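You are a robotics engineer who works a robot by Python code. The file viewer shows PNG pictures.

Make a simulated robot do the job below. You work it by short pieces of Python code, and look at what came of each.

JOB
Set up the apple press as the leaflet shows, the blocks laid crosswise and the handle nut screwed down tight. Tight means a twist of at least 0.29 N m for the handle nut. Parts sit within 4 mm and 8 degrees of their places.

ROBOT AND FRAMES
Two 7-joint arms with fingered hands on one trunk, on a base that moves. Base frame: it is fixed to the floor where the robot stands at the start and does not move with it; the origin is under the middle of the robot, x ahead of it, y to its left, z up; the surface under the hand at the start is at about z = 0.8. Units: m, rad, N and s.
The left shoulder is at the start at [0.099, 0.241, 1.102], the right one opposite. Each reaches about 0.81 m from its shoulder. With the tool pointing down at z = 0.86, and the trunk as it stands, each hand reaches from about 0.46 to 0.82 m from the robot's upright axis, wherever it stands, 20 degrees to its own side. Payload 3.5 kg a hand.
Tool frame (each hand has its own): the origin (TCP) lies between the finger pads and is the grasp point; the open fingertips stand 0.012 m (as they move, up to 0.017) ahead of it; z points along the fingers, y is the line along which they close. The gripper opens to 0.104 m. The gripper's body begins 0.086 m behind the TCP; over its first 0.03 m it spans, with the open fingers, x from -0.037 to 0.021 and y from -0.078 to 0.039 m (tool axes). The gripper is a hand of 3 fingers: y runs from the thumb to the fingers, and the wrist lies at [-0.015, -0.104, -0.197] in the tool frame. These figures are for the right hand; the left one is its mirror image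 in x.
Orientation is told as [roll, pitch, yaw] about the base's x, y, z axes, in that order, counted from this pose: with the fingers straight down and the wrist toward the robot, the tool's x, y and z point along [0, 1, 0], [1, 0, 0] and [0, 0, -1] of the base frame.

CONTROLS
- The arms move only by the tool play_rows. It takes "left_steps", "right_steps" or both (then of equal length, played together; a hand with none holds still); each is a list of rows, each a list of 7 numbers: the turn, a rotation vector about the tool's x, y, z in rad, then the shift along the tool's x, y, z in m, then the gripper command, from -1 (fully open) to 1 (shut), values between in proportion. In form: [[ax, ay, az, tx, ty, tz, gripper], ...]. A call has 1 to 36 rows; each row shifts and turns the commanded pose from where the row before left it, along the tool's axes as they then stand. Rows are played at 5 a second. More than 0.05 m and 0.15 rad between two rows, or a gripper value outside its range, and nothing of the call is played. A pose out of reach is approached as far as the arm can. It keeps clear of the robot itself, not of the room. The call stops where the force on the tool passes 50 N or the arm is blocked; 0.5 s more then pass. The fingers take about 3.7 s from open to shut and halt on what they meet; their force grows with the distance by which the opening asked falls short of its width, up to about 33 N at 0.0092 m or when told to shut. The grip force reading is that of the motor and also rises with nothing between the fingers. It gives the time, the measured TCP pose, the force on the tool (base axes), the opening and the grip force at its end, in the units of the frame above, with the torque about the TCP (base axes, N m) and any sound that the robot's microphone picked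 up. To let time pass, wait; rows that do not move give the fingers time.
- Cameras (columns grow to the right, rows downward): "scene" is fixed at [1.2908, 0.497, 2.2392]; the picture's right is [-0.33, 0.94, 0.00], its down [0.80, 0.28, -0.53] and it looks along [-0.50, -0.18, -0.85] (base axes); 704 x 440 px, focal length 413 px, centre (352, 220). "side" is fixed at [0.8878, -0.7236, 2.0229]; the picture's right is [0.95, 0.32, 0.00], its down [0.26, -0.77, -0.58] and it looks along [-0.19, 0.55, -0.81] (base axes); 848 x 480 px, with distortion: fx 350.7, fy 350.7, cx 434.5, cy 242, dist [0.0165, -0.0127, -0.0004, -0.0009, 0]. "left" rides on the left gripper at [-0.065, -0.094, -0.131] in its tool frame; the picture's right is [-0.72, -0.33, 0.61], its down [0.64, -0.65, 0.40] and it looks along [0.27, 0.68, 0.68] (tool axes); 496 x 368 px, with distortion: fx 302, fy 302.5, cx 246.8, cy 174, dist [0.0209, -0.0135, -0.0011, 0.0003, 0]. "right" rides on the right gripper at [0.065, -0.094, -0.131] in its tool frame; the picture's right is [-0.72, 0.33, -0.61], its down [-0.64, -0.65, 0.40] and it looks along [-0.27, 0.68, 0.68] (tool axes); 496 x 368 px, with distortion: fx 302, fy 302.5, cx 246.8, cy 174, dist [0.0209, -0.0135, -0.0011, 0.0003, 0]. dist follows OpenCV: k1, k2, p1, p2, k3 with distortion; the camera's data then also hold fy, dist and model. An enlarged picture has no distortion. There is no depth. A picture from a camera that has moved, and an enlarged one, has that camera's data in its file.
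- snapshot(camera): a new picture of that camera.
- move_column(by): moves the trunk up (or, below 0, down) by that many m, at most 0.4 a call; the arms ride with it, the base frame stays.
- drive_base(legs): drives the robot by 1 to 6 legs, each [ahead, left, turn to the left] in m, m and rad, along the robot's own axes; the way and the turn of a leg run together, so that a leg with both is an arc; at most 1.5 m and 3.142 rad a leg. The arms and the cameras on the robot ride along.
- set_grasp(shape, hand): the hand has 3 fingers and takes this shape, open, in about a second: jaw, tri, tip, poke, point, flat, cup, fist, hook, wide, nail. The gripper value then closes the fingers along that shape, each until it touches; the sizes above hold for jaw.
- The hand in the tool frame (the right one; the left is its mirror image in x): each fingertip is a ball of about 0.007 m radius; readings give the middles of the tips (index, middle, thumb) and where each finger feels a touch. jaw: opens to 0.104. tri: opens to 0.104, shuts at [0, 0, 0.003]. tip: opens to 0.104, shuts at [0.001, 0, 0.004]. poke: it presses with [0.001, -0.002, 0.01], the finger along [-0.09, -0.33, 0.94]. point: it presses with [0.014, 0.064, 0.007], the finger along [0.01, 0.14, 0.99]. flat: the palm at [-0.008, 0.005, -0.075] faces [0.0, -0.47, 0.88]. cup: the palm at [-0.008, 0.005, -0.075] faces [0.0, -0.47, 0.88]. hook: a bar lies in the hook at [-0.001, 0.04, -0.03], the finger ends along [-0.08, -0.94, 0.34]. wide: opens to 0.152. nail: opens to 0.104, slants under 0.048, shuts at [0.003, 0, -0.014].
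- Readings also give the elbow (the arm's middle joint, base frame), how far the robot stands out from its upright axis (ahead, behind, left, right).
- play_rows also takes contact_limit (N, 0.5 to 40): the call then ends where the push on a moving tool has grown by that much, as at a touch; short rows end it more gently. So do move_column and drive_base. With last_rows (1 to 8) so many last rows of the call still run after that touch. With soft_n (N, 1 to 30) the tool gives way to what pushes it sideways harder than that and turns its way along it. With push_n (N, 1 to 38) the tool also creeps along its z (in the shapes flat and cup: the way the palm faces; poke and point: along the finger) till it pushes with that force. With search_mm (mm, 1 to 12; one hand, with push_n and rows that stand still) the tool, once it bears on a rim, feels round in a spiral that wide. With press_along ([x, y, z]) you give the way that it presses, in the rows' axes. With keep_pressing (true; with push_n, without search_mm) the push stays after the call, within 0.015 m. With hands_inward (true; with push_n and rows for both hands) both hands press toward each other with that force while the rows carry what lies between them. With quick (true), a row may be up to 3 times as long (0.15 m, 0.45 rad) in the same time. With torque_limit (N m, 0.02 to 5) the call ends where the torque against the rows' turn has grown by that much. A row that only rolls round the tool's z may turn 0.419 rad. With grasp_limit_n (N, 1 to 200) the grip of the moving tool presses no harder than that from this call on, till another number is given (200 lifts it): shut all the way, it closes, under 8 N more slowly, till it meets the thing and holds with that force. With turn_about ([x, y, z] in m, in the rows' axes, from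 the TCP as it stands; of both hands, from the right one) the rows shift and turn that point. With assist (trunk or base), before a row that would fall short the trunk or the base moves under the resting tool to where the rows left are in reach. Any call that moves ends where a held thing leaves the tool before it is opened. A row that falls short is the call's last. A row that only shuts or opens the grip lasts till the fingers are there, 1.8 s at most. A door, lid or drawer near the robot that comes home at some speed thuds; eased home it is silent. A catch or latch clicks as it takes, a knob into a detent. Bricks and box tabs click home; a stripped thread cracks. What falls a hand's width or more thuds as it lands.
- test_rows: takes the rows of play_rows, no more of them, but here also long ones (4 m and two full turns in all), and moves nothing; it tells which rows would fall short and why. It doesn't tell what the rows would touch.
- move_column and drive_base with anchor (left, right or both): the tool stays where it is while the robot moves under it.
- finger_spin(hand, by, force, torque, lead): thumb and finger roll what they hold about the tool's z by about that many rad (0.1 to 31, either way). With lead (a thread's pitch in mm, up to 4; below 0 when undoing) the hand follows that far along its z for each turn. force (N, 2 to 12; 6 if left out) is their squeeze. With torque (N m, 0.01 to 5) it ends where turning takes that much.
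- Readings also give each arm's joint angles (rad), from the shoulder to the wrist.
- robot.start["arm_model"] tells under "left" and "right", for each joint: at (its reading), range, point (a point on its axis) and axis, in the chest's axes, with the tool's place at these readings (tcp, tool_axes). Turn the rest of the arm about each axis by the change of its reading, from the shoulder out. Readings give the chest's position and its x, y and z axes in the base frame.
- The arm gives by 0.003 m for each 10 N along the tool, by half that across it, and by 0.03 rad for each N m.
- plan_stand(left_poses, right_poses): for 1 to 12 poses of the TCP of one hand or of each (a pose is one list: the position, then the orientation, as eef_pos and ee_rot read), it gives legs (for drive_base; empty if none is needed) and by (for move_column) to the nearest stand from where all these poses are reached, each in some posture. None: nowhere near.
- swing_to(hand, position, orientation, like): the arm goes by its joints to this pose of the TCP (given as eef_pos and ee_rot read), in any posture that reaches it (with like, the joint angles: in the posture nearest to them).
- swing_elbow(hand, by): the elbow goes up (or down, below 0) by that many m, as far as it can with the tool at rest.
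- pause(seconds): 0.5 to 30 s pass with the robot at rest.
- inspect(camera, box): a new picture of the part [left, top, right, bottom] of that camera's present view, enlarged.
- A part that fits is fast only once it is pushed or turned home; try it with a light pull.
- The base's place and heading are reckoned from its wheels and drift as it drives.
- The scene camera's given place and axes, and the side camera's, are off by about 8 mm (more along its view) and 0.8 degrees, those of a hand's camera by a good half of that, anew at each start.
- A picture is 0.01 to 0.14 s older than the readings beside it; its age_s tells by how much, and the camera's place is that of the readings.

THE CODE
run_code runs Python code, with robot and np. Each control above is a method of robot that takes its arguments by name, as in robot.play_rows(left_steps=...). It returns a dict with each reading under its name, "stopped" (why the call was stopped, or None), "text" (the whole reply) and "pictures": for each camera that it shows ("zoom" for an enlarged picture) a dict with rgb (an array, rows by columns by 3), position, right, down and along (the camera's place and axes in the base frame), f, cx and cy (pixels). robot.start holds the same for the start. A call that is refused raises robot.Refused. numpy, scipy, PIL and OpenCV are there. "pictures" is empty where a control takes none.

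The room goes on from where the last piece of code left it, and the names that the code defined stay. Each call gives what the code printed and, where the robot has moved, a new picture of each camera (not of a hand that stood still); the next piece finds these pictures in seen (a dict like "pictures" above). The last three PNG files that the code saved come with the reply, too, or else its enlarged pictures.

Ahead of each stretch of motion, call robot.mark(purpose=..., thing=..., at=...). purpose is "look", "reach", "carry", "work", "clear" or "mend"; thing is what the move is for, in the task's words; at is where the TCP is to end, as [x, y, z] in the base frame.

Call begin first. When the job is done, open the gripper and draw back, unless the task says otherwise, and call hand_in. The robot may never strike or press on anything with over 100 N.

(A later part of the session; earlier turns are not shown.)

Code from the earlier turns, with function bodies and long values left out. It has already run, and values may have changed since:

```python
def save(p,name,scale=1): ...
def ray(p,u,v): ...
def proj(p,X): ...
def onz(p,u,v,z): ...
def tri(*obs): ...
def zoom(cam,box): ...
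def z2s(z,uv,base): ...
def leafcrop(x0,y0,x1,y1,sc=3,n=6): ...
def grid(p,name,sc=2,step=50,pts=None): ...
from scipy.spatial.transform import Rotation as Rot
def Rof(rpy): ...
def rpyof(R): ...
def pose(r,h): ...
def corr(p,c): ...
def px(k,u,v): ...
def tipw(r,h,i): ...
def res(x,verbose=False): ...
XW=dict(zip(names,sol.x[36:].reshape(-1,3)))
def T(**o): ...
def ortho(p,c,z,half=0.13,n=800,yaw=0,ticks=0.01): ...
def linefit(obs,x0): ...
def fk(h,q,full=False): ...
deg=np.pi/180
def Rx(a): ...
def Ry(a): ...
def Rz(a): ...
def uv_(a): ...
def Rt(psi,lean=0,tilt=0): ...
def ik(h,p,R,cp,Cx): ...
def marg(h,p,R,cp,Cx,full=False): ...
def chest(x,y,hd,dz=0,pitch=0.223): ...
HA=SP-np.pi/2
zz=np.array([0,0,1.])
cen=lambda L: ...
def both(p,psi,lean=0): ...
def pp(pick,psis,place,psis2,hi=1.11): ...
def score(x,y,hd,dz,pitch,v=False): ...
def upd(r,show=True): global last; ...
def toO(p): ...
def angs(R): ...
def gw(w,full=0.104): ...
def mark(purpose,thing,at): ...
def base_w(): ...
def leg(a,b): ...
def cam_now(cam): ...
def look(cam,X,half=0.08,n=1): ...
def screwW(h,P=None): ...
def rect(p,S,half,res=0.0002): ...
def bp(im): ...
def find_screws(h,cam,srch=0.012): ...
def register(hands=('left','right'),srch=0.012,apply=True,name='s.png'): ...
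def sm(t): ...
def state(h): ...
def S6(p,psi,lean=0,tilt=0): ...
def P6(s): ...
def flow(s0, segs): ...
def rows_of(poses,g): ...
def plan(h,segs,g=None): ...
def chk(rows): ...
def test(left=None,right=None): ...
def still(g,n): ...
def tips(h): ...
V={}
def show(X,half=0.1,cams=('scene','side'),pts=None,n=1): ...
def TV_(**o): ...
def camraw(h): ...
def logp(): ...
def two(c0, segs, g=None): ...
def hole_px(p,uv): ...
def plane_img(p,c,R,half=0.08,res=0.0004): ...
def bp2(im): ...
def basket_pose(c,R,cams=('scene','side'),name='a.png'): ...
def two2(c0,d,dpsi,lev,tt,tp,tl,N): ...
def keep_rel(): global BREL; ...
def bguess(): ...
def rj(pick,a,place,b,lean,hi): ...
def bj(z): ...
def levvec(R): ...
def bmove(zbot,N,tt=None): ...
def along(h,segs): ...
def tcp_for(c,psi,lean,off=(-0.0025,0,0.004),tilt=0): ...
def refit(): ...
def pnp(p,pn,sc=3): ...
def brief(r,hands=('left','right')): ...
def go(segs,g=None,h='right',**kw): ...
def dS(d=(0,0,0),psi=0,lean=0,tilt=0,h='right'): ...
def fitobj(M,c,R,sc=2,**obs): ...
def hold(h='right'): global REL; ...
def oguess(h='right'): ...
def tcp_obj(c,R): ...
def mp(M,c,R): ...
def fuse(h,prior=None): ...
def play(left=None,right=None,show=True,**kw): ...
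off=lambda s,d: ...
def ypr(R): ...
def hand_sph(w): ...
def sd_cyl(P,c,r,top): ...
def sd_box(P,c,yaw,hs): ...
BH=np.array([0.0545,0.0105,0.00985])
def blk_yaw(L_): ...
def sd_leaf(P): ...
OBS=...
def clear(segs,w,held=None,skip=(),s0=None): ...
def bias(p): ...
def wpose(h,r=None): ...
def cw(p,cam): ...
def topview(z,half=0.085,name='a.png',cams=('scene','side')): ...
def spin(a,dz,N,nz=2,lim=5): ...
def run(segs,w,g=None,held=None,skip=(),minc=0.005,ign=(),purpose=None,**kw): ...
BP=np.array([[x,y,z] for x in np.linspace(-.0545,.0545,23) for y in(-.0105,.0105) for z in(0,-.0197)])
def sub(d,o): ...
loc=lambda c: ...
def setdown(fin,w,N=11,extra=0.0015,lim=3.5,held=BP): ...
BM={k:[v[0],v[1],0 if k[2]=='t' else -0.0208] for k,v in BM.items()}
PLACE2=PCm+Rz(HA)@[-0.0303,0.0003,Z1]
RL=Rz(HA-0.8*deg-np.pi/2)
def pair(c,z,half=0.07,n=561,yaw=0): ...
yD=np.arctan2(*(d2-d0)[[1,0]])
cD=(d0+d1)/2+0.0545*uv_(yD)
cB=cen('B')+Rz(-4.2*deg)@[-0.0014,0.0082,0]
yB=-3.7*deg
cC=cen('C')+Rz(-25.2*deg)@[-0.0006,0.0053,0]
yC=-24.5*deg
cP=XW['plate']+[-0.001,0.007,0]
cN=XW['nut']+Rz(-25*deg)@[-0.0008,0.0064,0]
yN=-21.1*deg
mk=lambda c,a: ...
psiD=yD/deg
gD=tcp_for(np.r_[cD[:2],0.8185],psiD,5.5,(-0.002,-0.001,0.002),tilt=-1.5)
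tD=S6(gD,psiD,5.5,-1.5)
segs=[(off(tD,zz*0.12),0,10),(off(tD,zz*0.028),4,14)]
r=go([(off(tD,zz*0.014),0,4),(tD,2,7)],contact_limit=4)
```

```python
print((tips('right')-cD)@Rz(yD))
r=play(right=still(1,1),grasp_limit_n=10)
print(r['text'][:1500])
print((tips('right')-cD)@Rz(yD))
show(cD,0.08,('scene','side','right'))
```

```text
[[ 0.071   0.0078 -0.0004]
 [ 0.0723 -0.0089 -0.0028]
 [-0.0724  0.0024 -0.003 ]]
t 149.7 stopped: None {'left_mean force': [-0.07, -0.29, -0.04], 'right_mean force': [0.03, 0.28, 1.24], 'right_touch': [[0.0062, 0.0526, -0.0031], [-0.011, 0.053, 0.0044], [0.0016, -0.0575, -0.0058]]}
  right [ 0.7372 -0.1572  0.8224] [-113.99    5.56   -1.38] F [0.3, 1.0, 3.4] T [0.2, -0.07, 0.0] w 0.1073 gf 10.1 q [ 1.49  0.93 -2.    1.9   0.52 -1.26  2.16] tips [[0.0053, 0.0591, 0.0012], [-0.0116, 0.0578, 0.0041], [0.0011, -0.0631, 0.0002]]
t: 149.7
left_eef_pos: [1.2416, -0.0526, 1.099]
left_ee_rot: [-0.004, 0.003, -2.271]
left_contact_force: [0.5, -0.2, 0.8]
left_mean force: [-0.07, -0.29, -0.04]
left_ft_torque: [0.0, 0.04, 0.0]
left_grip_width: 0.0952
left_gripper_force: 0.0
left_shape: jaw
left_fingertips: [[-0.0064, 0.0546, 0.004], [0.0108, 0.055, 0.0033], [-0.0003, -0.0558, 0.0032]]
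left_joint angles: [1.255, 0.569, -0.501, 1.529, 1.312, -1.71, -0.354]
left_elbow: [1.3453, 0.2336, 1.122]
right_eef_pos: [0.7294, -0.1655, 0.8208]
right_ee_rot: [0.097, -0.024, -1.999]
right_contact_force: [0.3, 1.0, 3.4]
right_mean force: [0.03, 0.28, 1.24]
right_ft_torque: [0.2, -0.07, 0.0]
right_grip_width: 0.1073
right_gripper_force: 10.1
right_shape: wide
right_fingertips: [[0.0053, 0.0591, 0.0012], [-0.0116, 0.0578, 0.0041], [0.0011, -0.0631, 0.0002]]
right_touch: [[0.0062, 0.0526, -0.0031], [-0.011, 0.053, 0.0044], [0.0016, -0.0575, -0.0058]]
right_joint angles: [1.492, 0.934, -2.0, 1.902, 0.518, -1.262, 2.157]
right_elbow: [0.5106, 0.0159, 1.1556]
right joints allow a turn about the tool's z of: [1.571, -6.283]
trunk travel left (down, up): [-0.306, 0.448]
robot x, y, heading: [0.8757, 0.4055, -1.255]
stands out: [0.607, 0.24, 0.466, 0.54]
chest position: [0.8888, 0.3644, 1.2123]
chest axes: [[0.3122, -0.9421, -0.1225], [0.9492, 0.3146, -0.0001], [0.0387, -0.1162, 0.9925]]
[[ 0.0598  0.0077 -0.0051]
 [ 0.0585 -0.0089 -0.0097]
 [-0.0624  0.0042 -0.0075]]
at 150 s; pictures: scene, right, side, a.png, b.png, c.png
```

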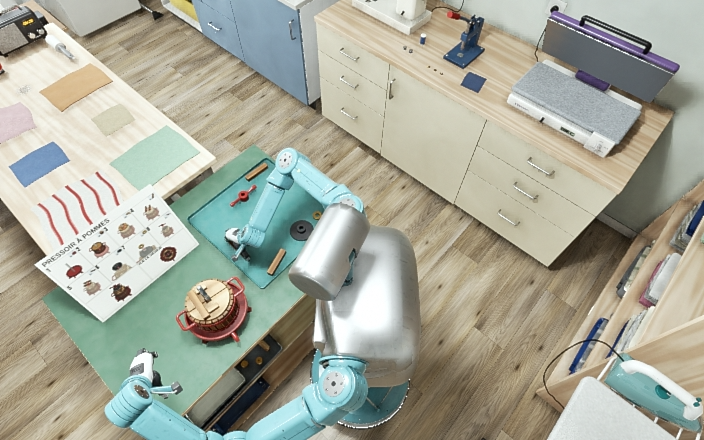

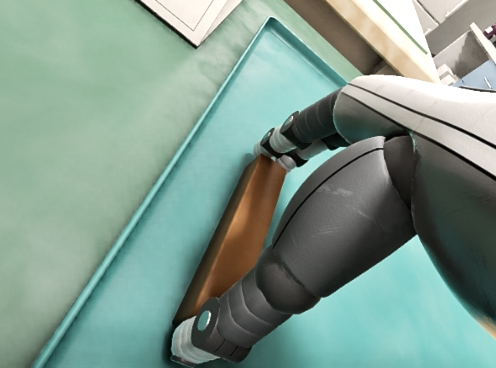

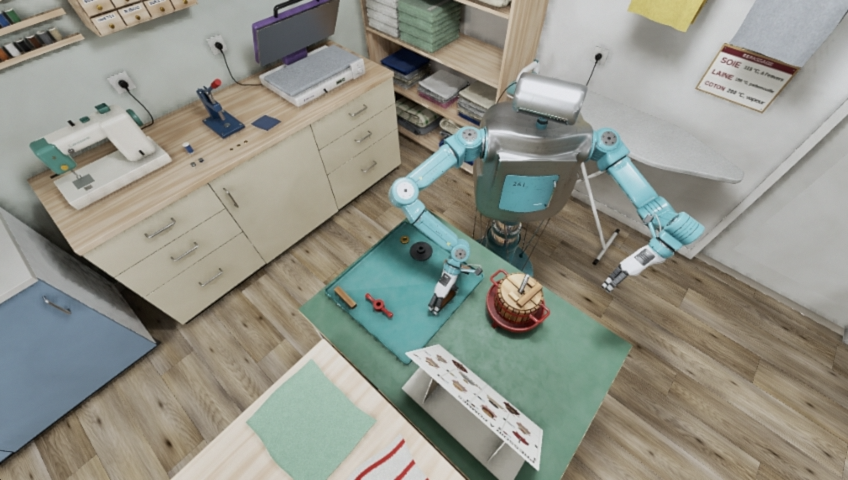

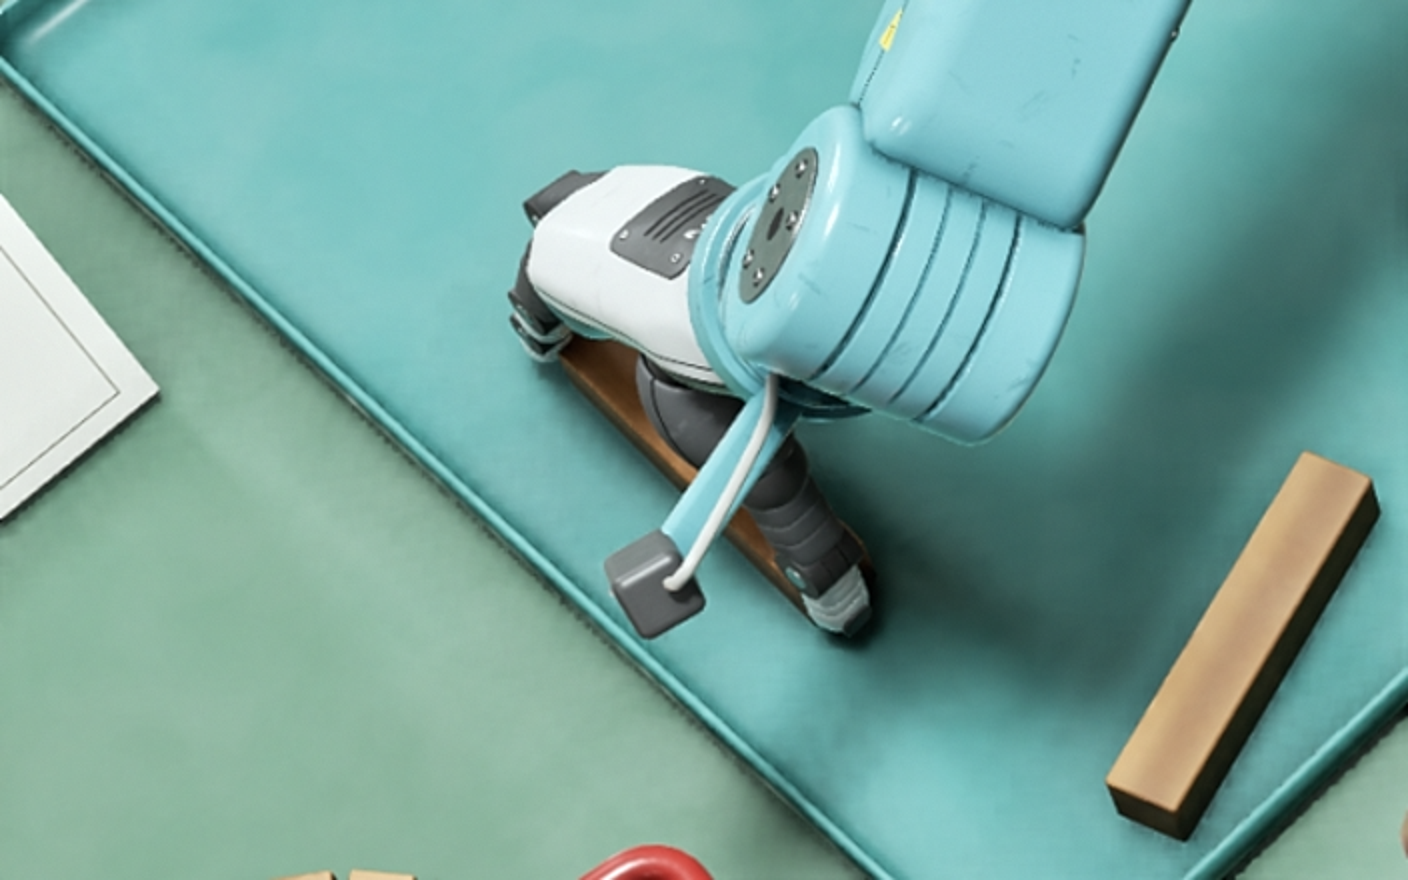

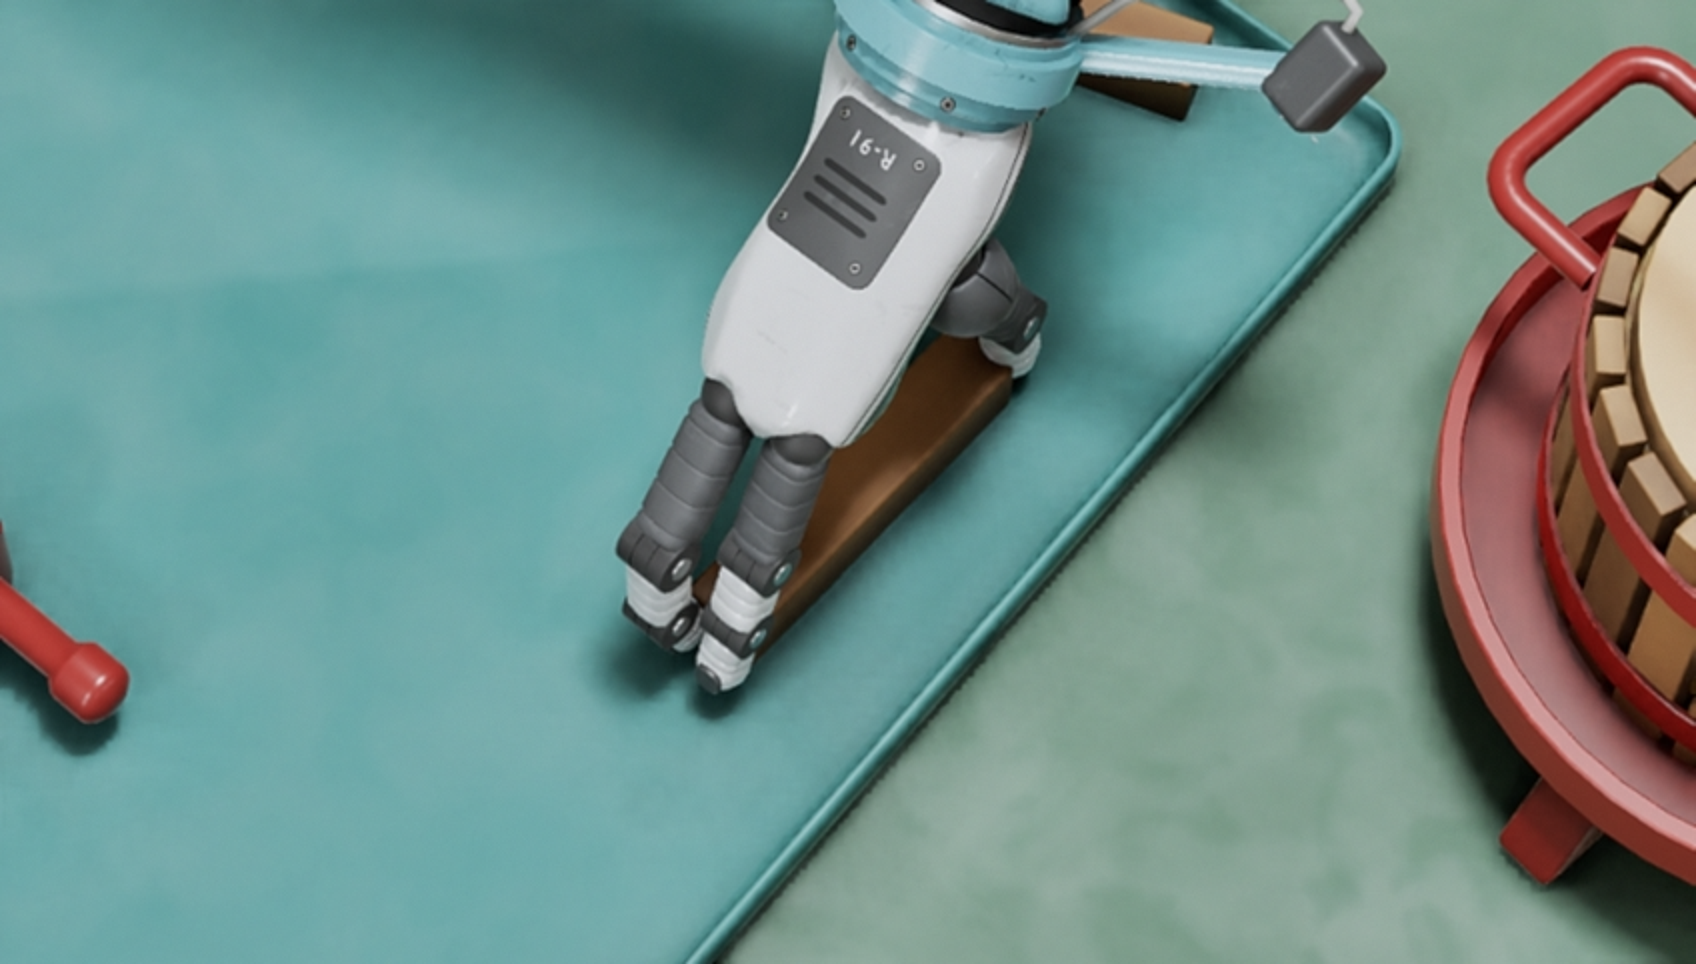

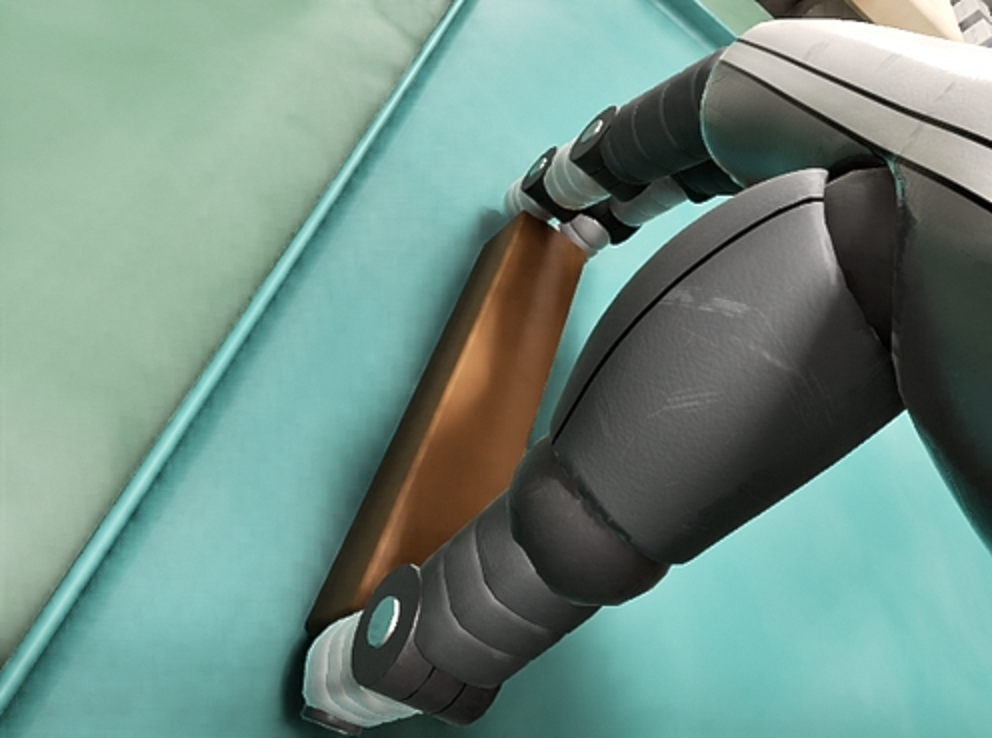

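```python
oc=cD+Rz(yD)@np.array([-0.0015,0,0]);oR=Rz(yD);hold();OBS.pop('D',None)
print(PLACE2, Rot.from_matrix(RL).as_euler('ZYX')/deg)
fin=tcp_obj(PLACE2,RL);print(fin[:3],fin[3:]/deg)
s=state('right')
mark('carry','lower block',fin[:3])
r=go([(off(s,zz*0.04),0,5)])
r2=robot.snapshot(camera='right');print({k:v for k,v in r.items() if 'touch' in k or 'tips' in k and 'right' in k})
c,R=oguess();show(c,0.08,('scene','side','right'),pts=mp(BM,c,R))
```

```text
[ 0.9609 -0.0808  0.9765] [-120.5    0.     0. ]
[ 0.9621 -0.084   0.9706] [-120.729     5.5561   -1.3816]
t 150.9 stopped: None {'right_touch': [[0.006, 0.053, -0.0032], [-0.0111, 0.0528, 0.0042], [0.0005, -0.0568, -0.005]]}
  right [ 0.7369 -0.1562  0.8622] [-113.94    5.55   -1.84] F [0.6, -0.2, -1.4] T [0.0, 0.03, 0.02] w 0.1073 gf 10.2 q [ 1.56  0.99 -1.96  1.99  0.58 -1.33  2.1 ] tips [[0.0053, 0.0591, 0.0012], [-0.0116, 0.0578, 0.0041], [0.0004, -0.063, -0.0005]]
{'right_fingertips': [[0.0053, 0.0591, 0.0012], [-0.0116, 0.0578, 0.0041], [0.0004, -0.063, -0.0005]], 'right_touch': [[0.006, 0.053, -0.0032], [-0.0111, 0.0528, 0.0042], [0.0005, -0.0568, -0.005]]}
at 151 s; pictures: scene, right, side, a.png, b.png, c.png
```

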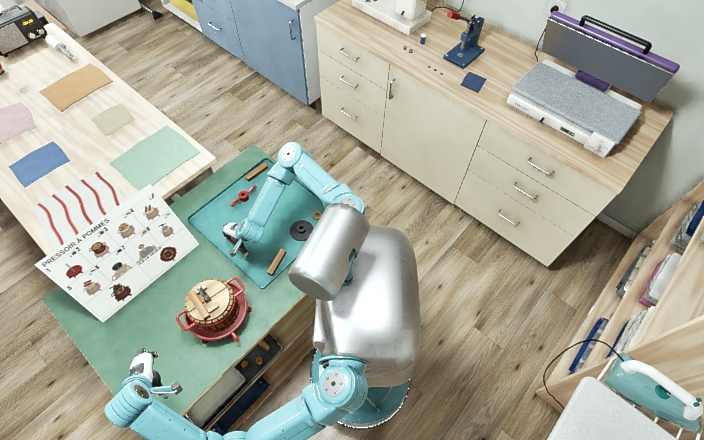

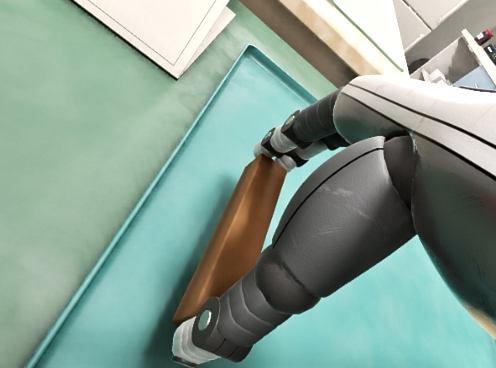

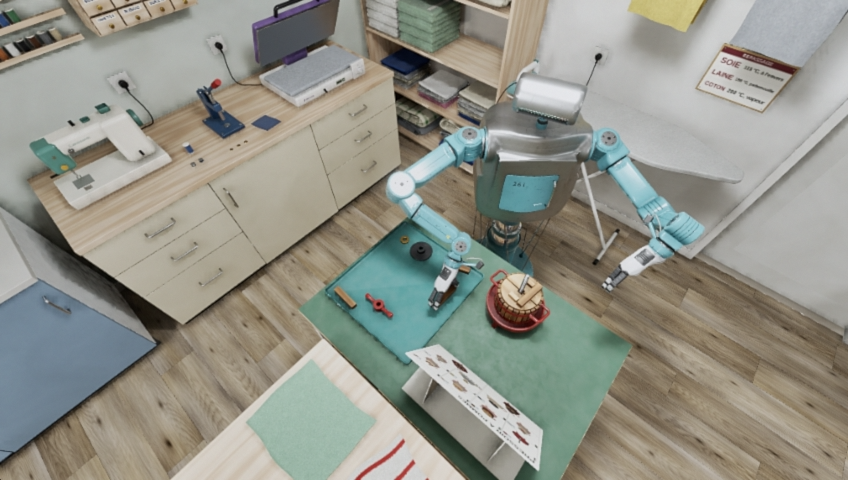

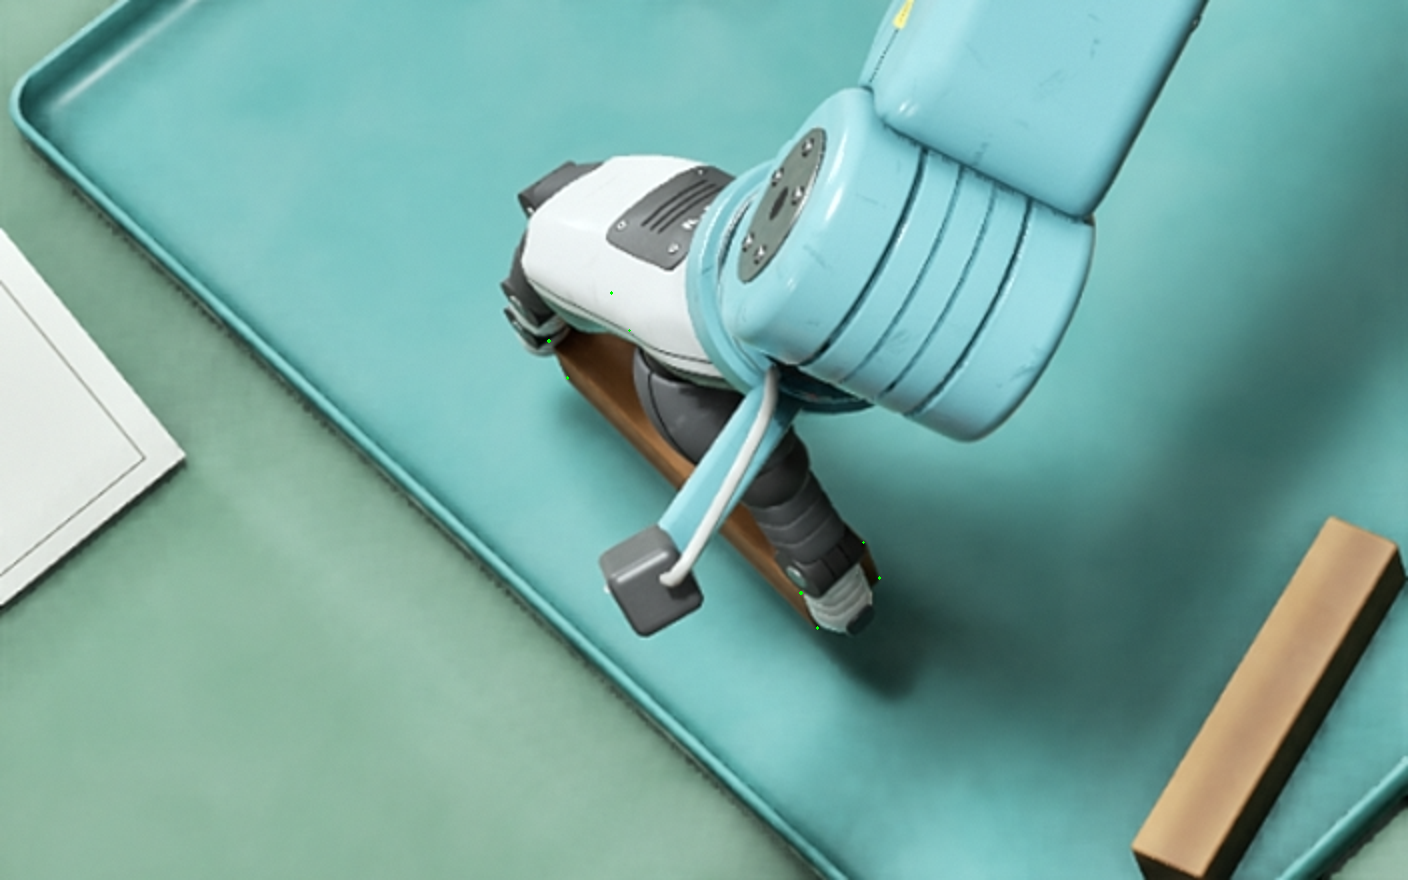

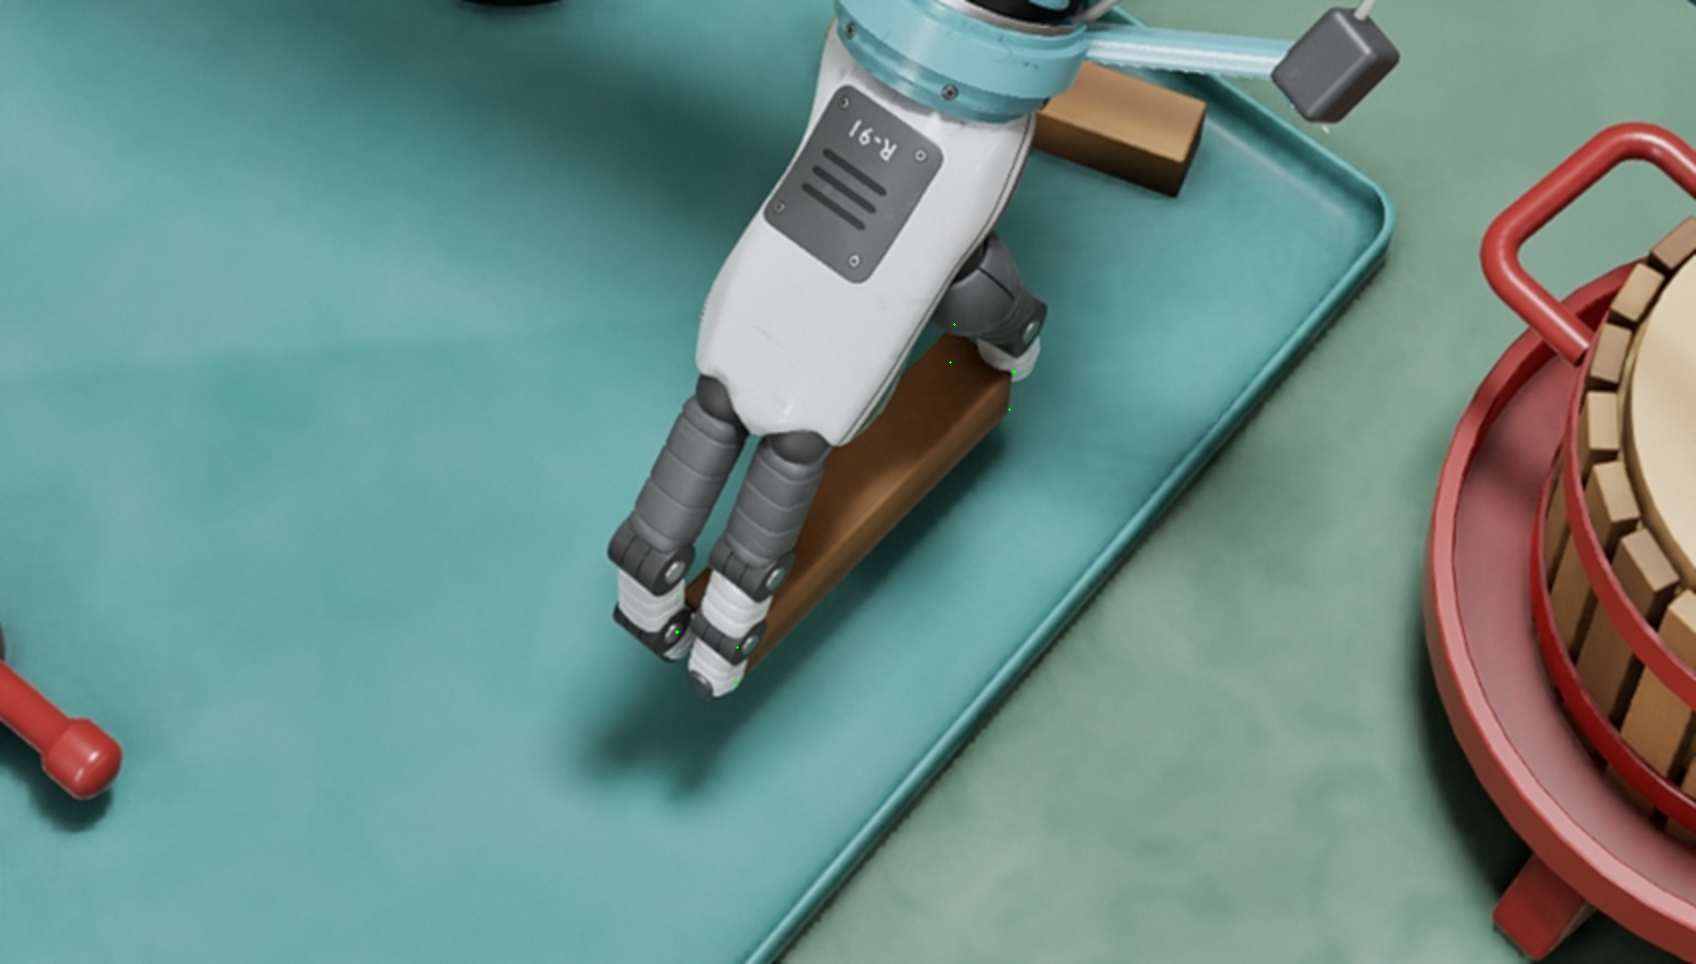

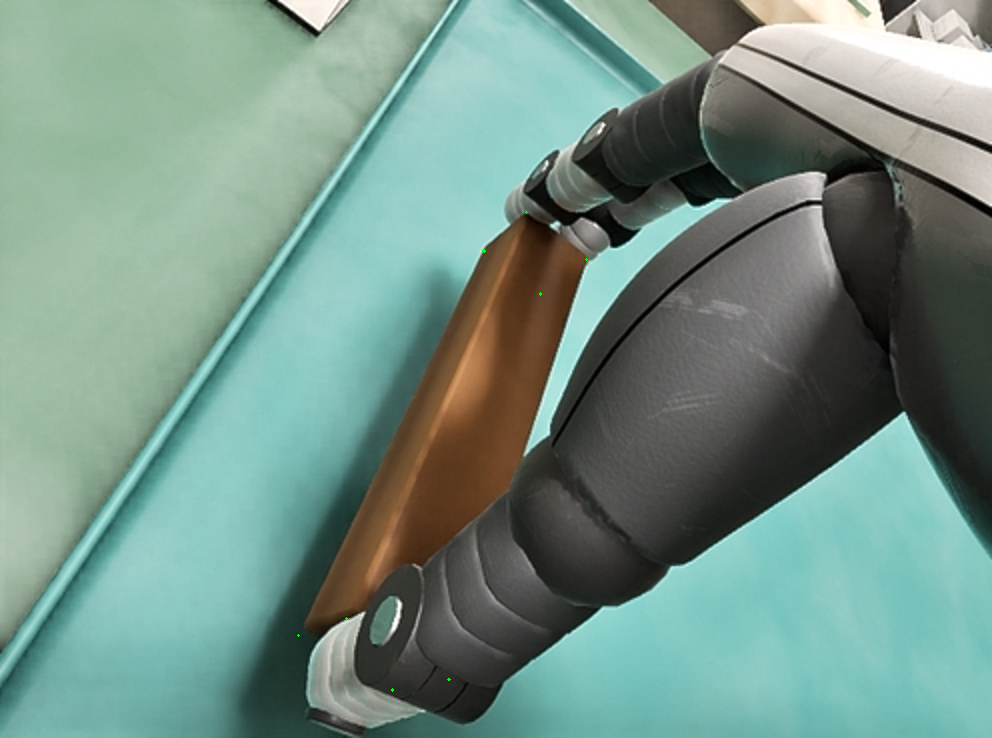

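```python
s=state('right');hov=off(fin,zz*0.022+Rz(HA)@np.array([-0.002,0,0]))
up=s.copy();up[2]=1.01
h2=hov.copy();h2[2]=1.01
segs=[(up,0,10),(h2,5,17),(hov,15,20)]
r=run(segs,0.1073,held=BP,purpose=('carry','lower block',fin[:3]))
c,R=oguess();print(c,loc(c));show(c,0.08,('scene','side','right'),pts=mp(BM,c,R),n=2)
```

```text
{'hand-spindle': (20.9, 20.0), 'obj-spindle': (13.8, 17.1), 'hand-basket': (29.7, 20.0), 'obj-basket': (26.7, 20.0), 'hand-knob1': (19.8, 20.0), 'obj-knob1': (9.5, 20.0), 'hand-knob2': (17.9, 20.0), 'obj-knob2': (10.2, 20.0), 'hand-boards': (25.2, 20.0), 'obj-boards': (22.2, 20.0)}
margin 0.36 (20, np.float64(0.015), np.float64(0.0291))
t 155.4 stopped: None {'right_touch': [[0.0053, 0.0513, -0.0039], [-0.0114, 0.0528, 0.004], [0.0, -0.0577, -0.0042]]}
  right [ 0.9589 -0.0836  0.9926] [-120.67    5.5    -1.04] F [-0.3, 0.7, -1.1] T [-0.01, -0.02, -0.01] w 0.1067 gf 9.7 q [ 1.87  0.26 -1.84  1.82  1.17 -1.75  2.43] tips [[0.005, 0.0582, 0.0027], [-0.0116, 0.0578, 0.0041], [0.0, -0.0635, -0.0001]]
[ 0.9577 -0.0805  0.9985] [-0.0333 -0.001   0.9985]
at 155 s; pictures: scene, right, side, a.png, b.png, c.png
```

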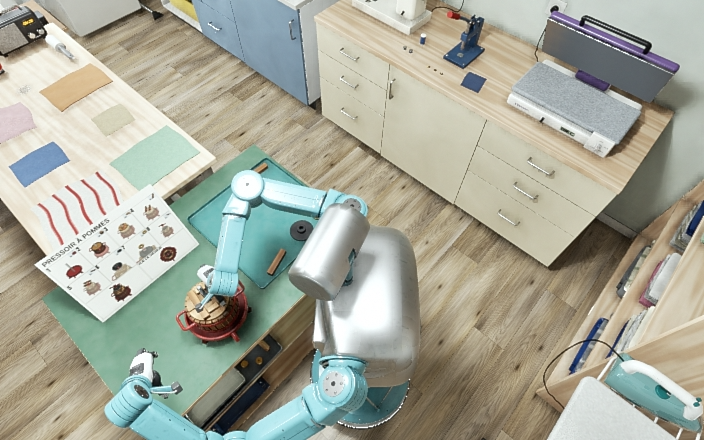

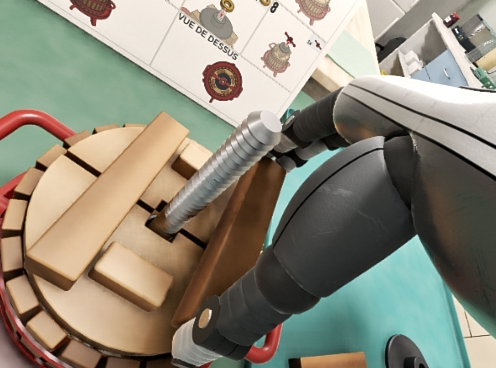

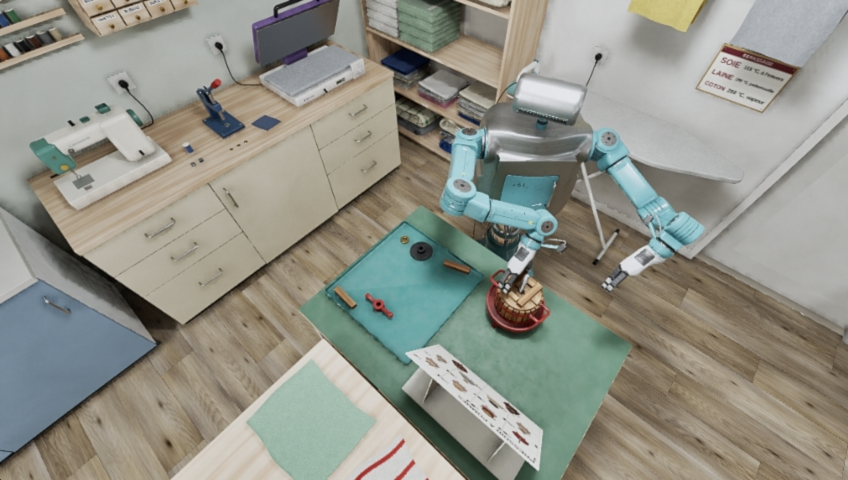

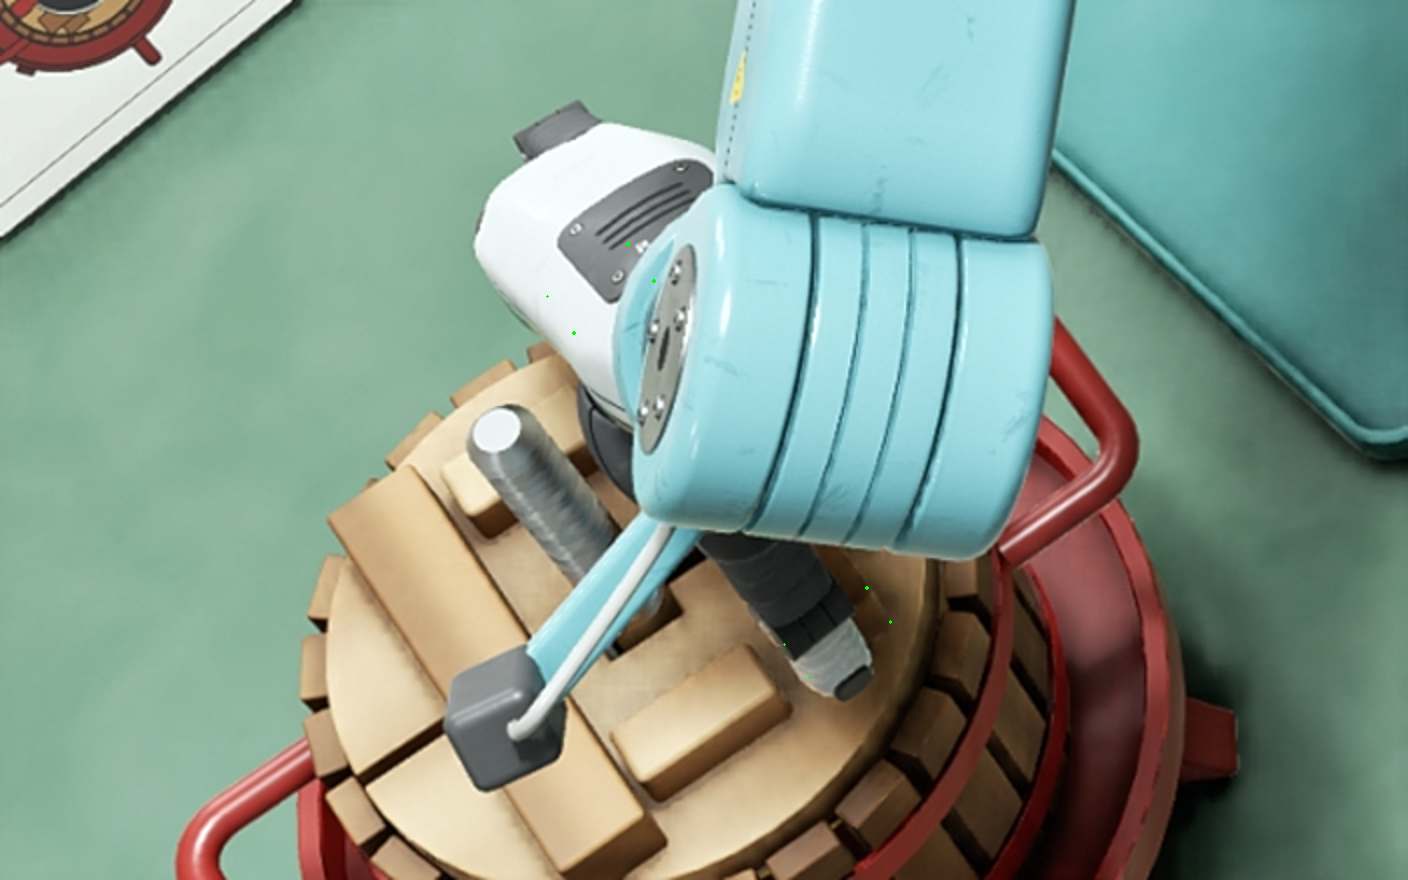

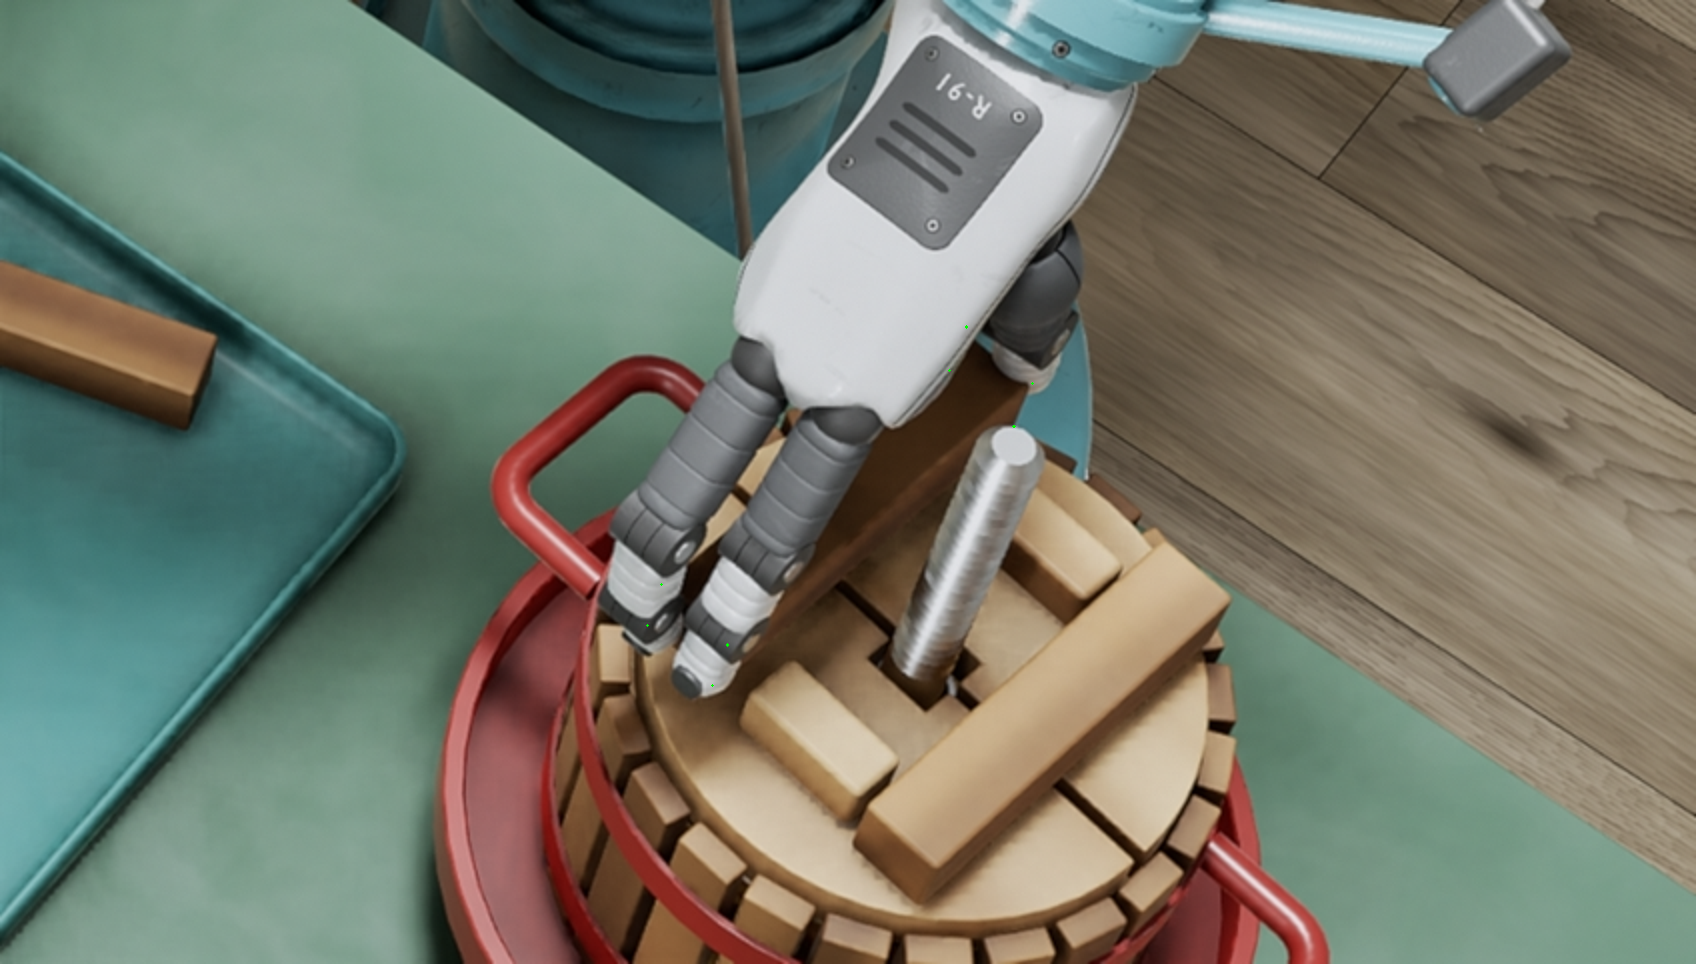

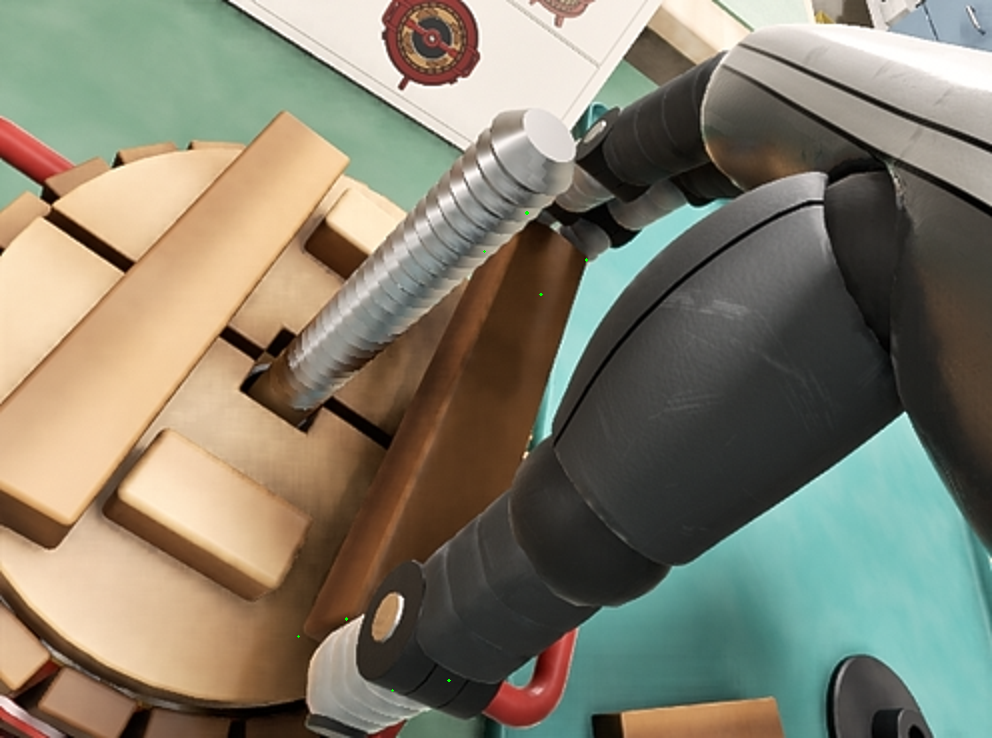

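```python
show(c,0.07,('left',),pts=mp(BM,c,R),n=2)
e=c+R@np.array([-0.045,0,-0.01])
V['scene']=look('scene',e,0.03,3);grid(V['scene'],'b.png',2,pts=mp(BM,c,R))
V['side']=look('side',c,0.05,3);grid(V['side'],'c.png',2,pts=mp(BM,c,R))
for cam in('left','scene','side'): print(cam,{k:(proj(V[cam],c+R@BM[k])[0]*2+.5).round(0).tolist() for k in BM})
register(('right',),apply=False,name=None)
```

```text
left {'flt': [270.0, -6.0], 'flb': [309.0, 70.0], 'frt': [340.0, -88.0], 'frb': [378.0, -9.0], 'rlt': [691.0, 73.0], 'rlb': [721.0, 164.0], 'rrt': [785.0, -31.0], 'rrb': [811.0, 66.0]}
scene {'flt': [436.0, 135.0], 'flb': [463.0, 172.0], 'frt': [517.0, 83.0], 'frb': [542.0, 120.0], 'rlt': [673.0, 484.0], 'rlb': [698.0, 517.0], 'rrt': [756.0, 427.0], 'rrb': [779.0, 461.0]}
side {'flt': [727.0, 645.0], 'flb': [712.0, 686.0], 'frt': [661.0, 585.0], 'frb': [648.0, 626.0], 'rlt': [1033.0, 383.0], 'rlb': [1014.0, 426.0], 'rrt': [967.0, 327.0], 'rrb': [949.0, 371.0]}
right {'side': 2} seen minus reckoned (mm) [ 0.2  1.1 -0.1]
at 155 s; pictures: a.png, b.png, c.png
```

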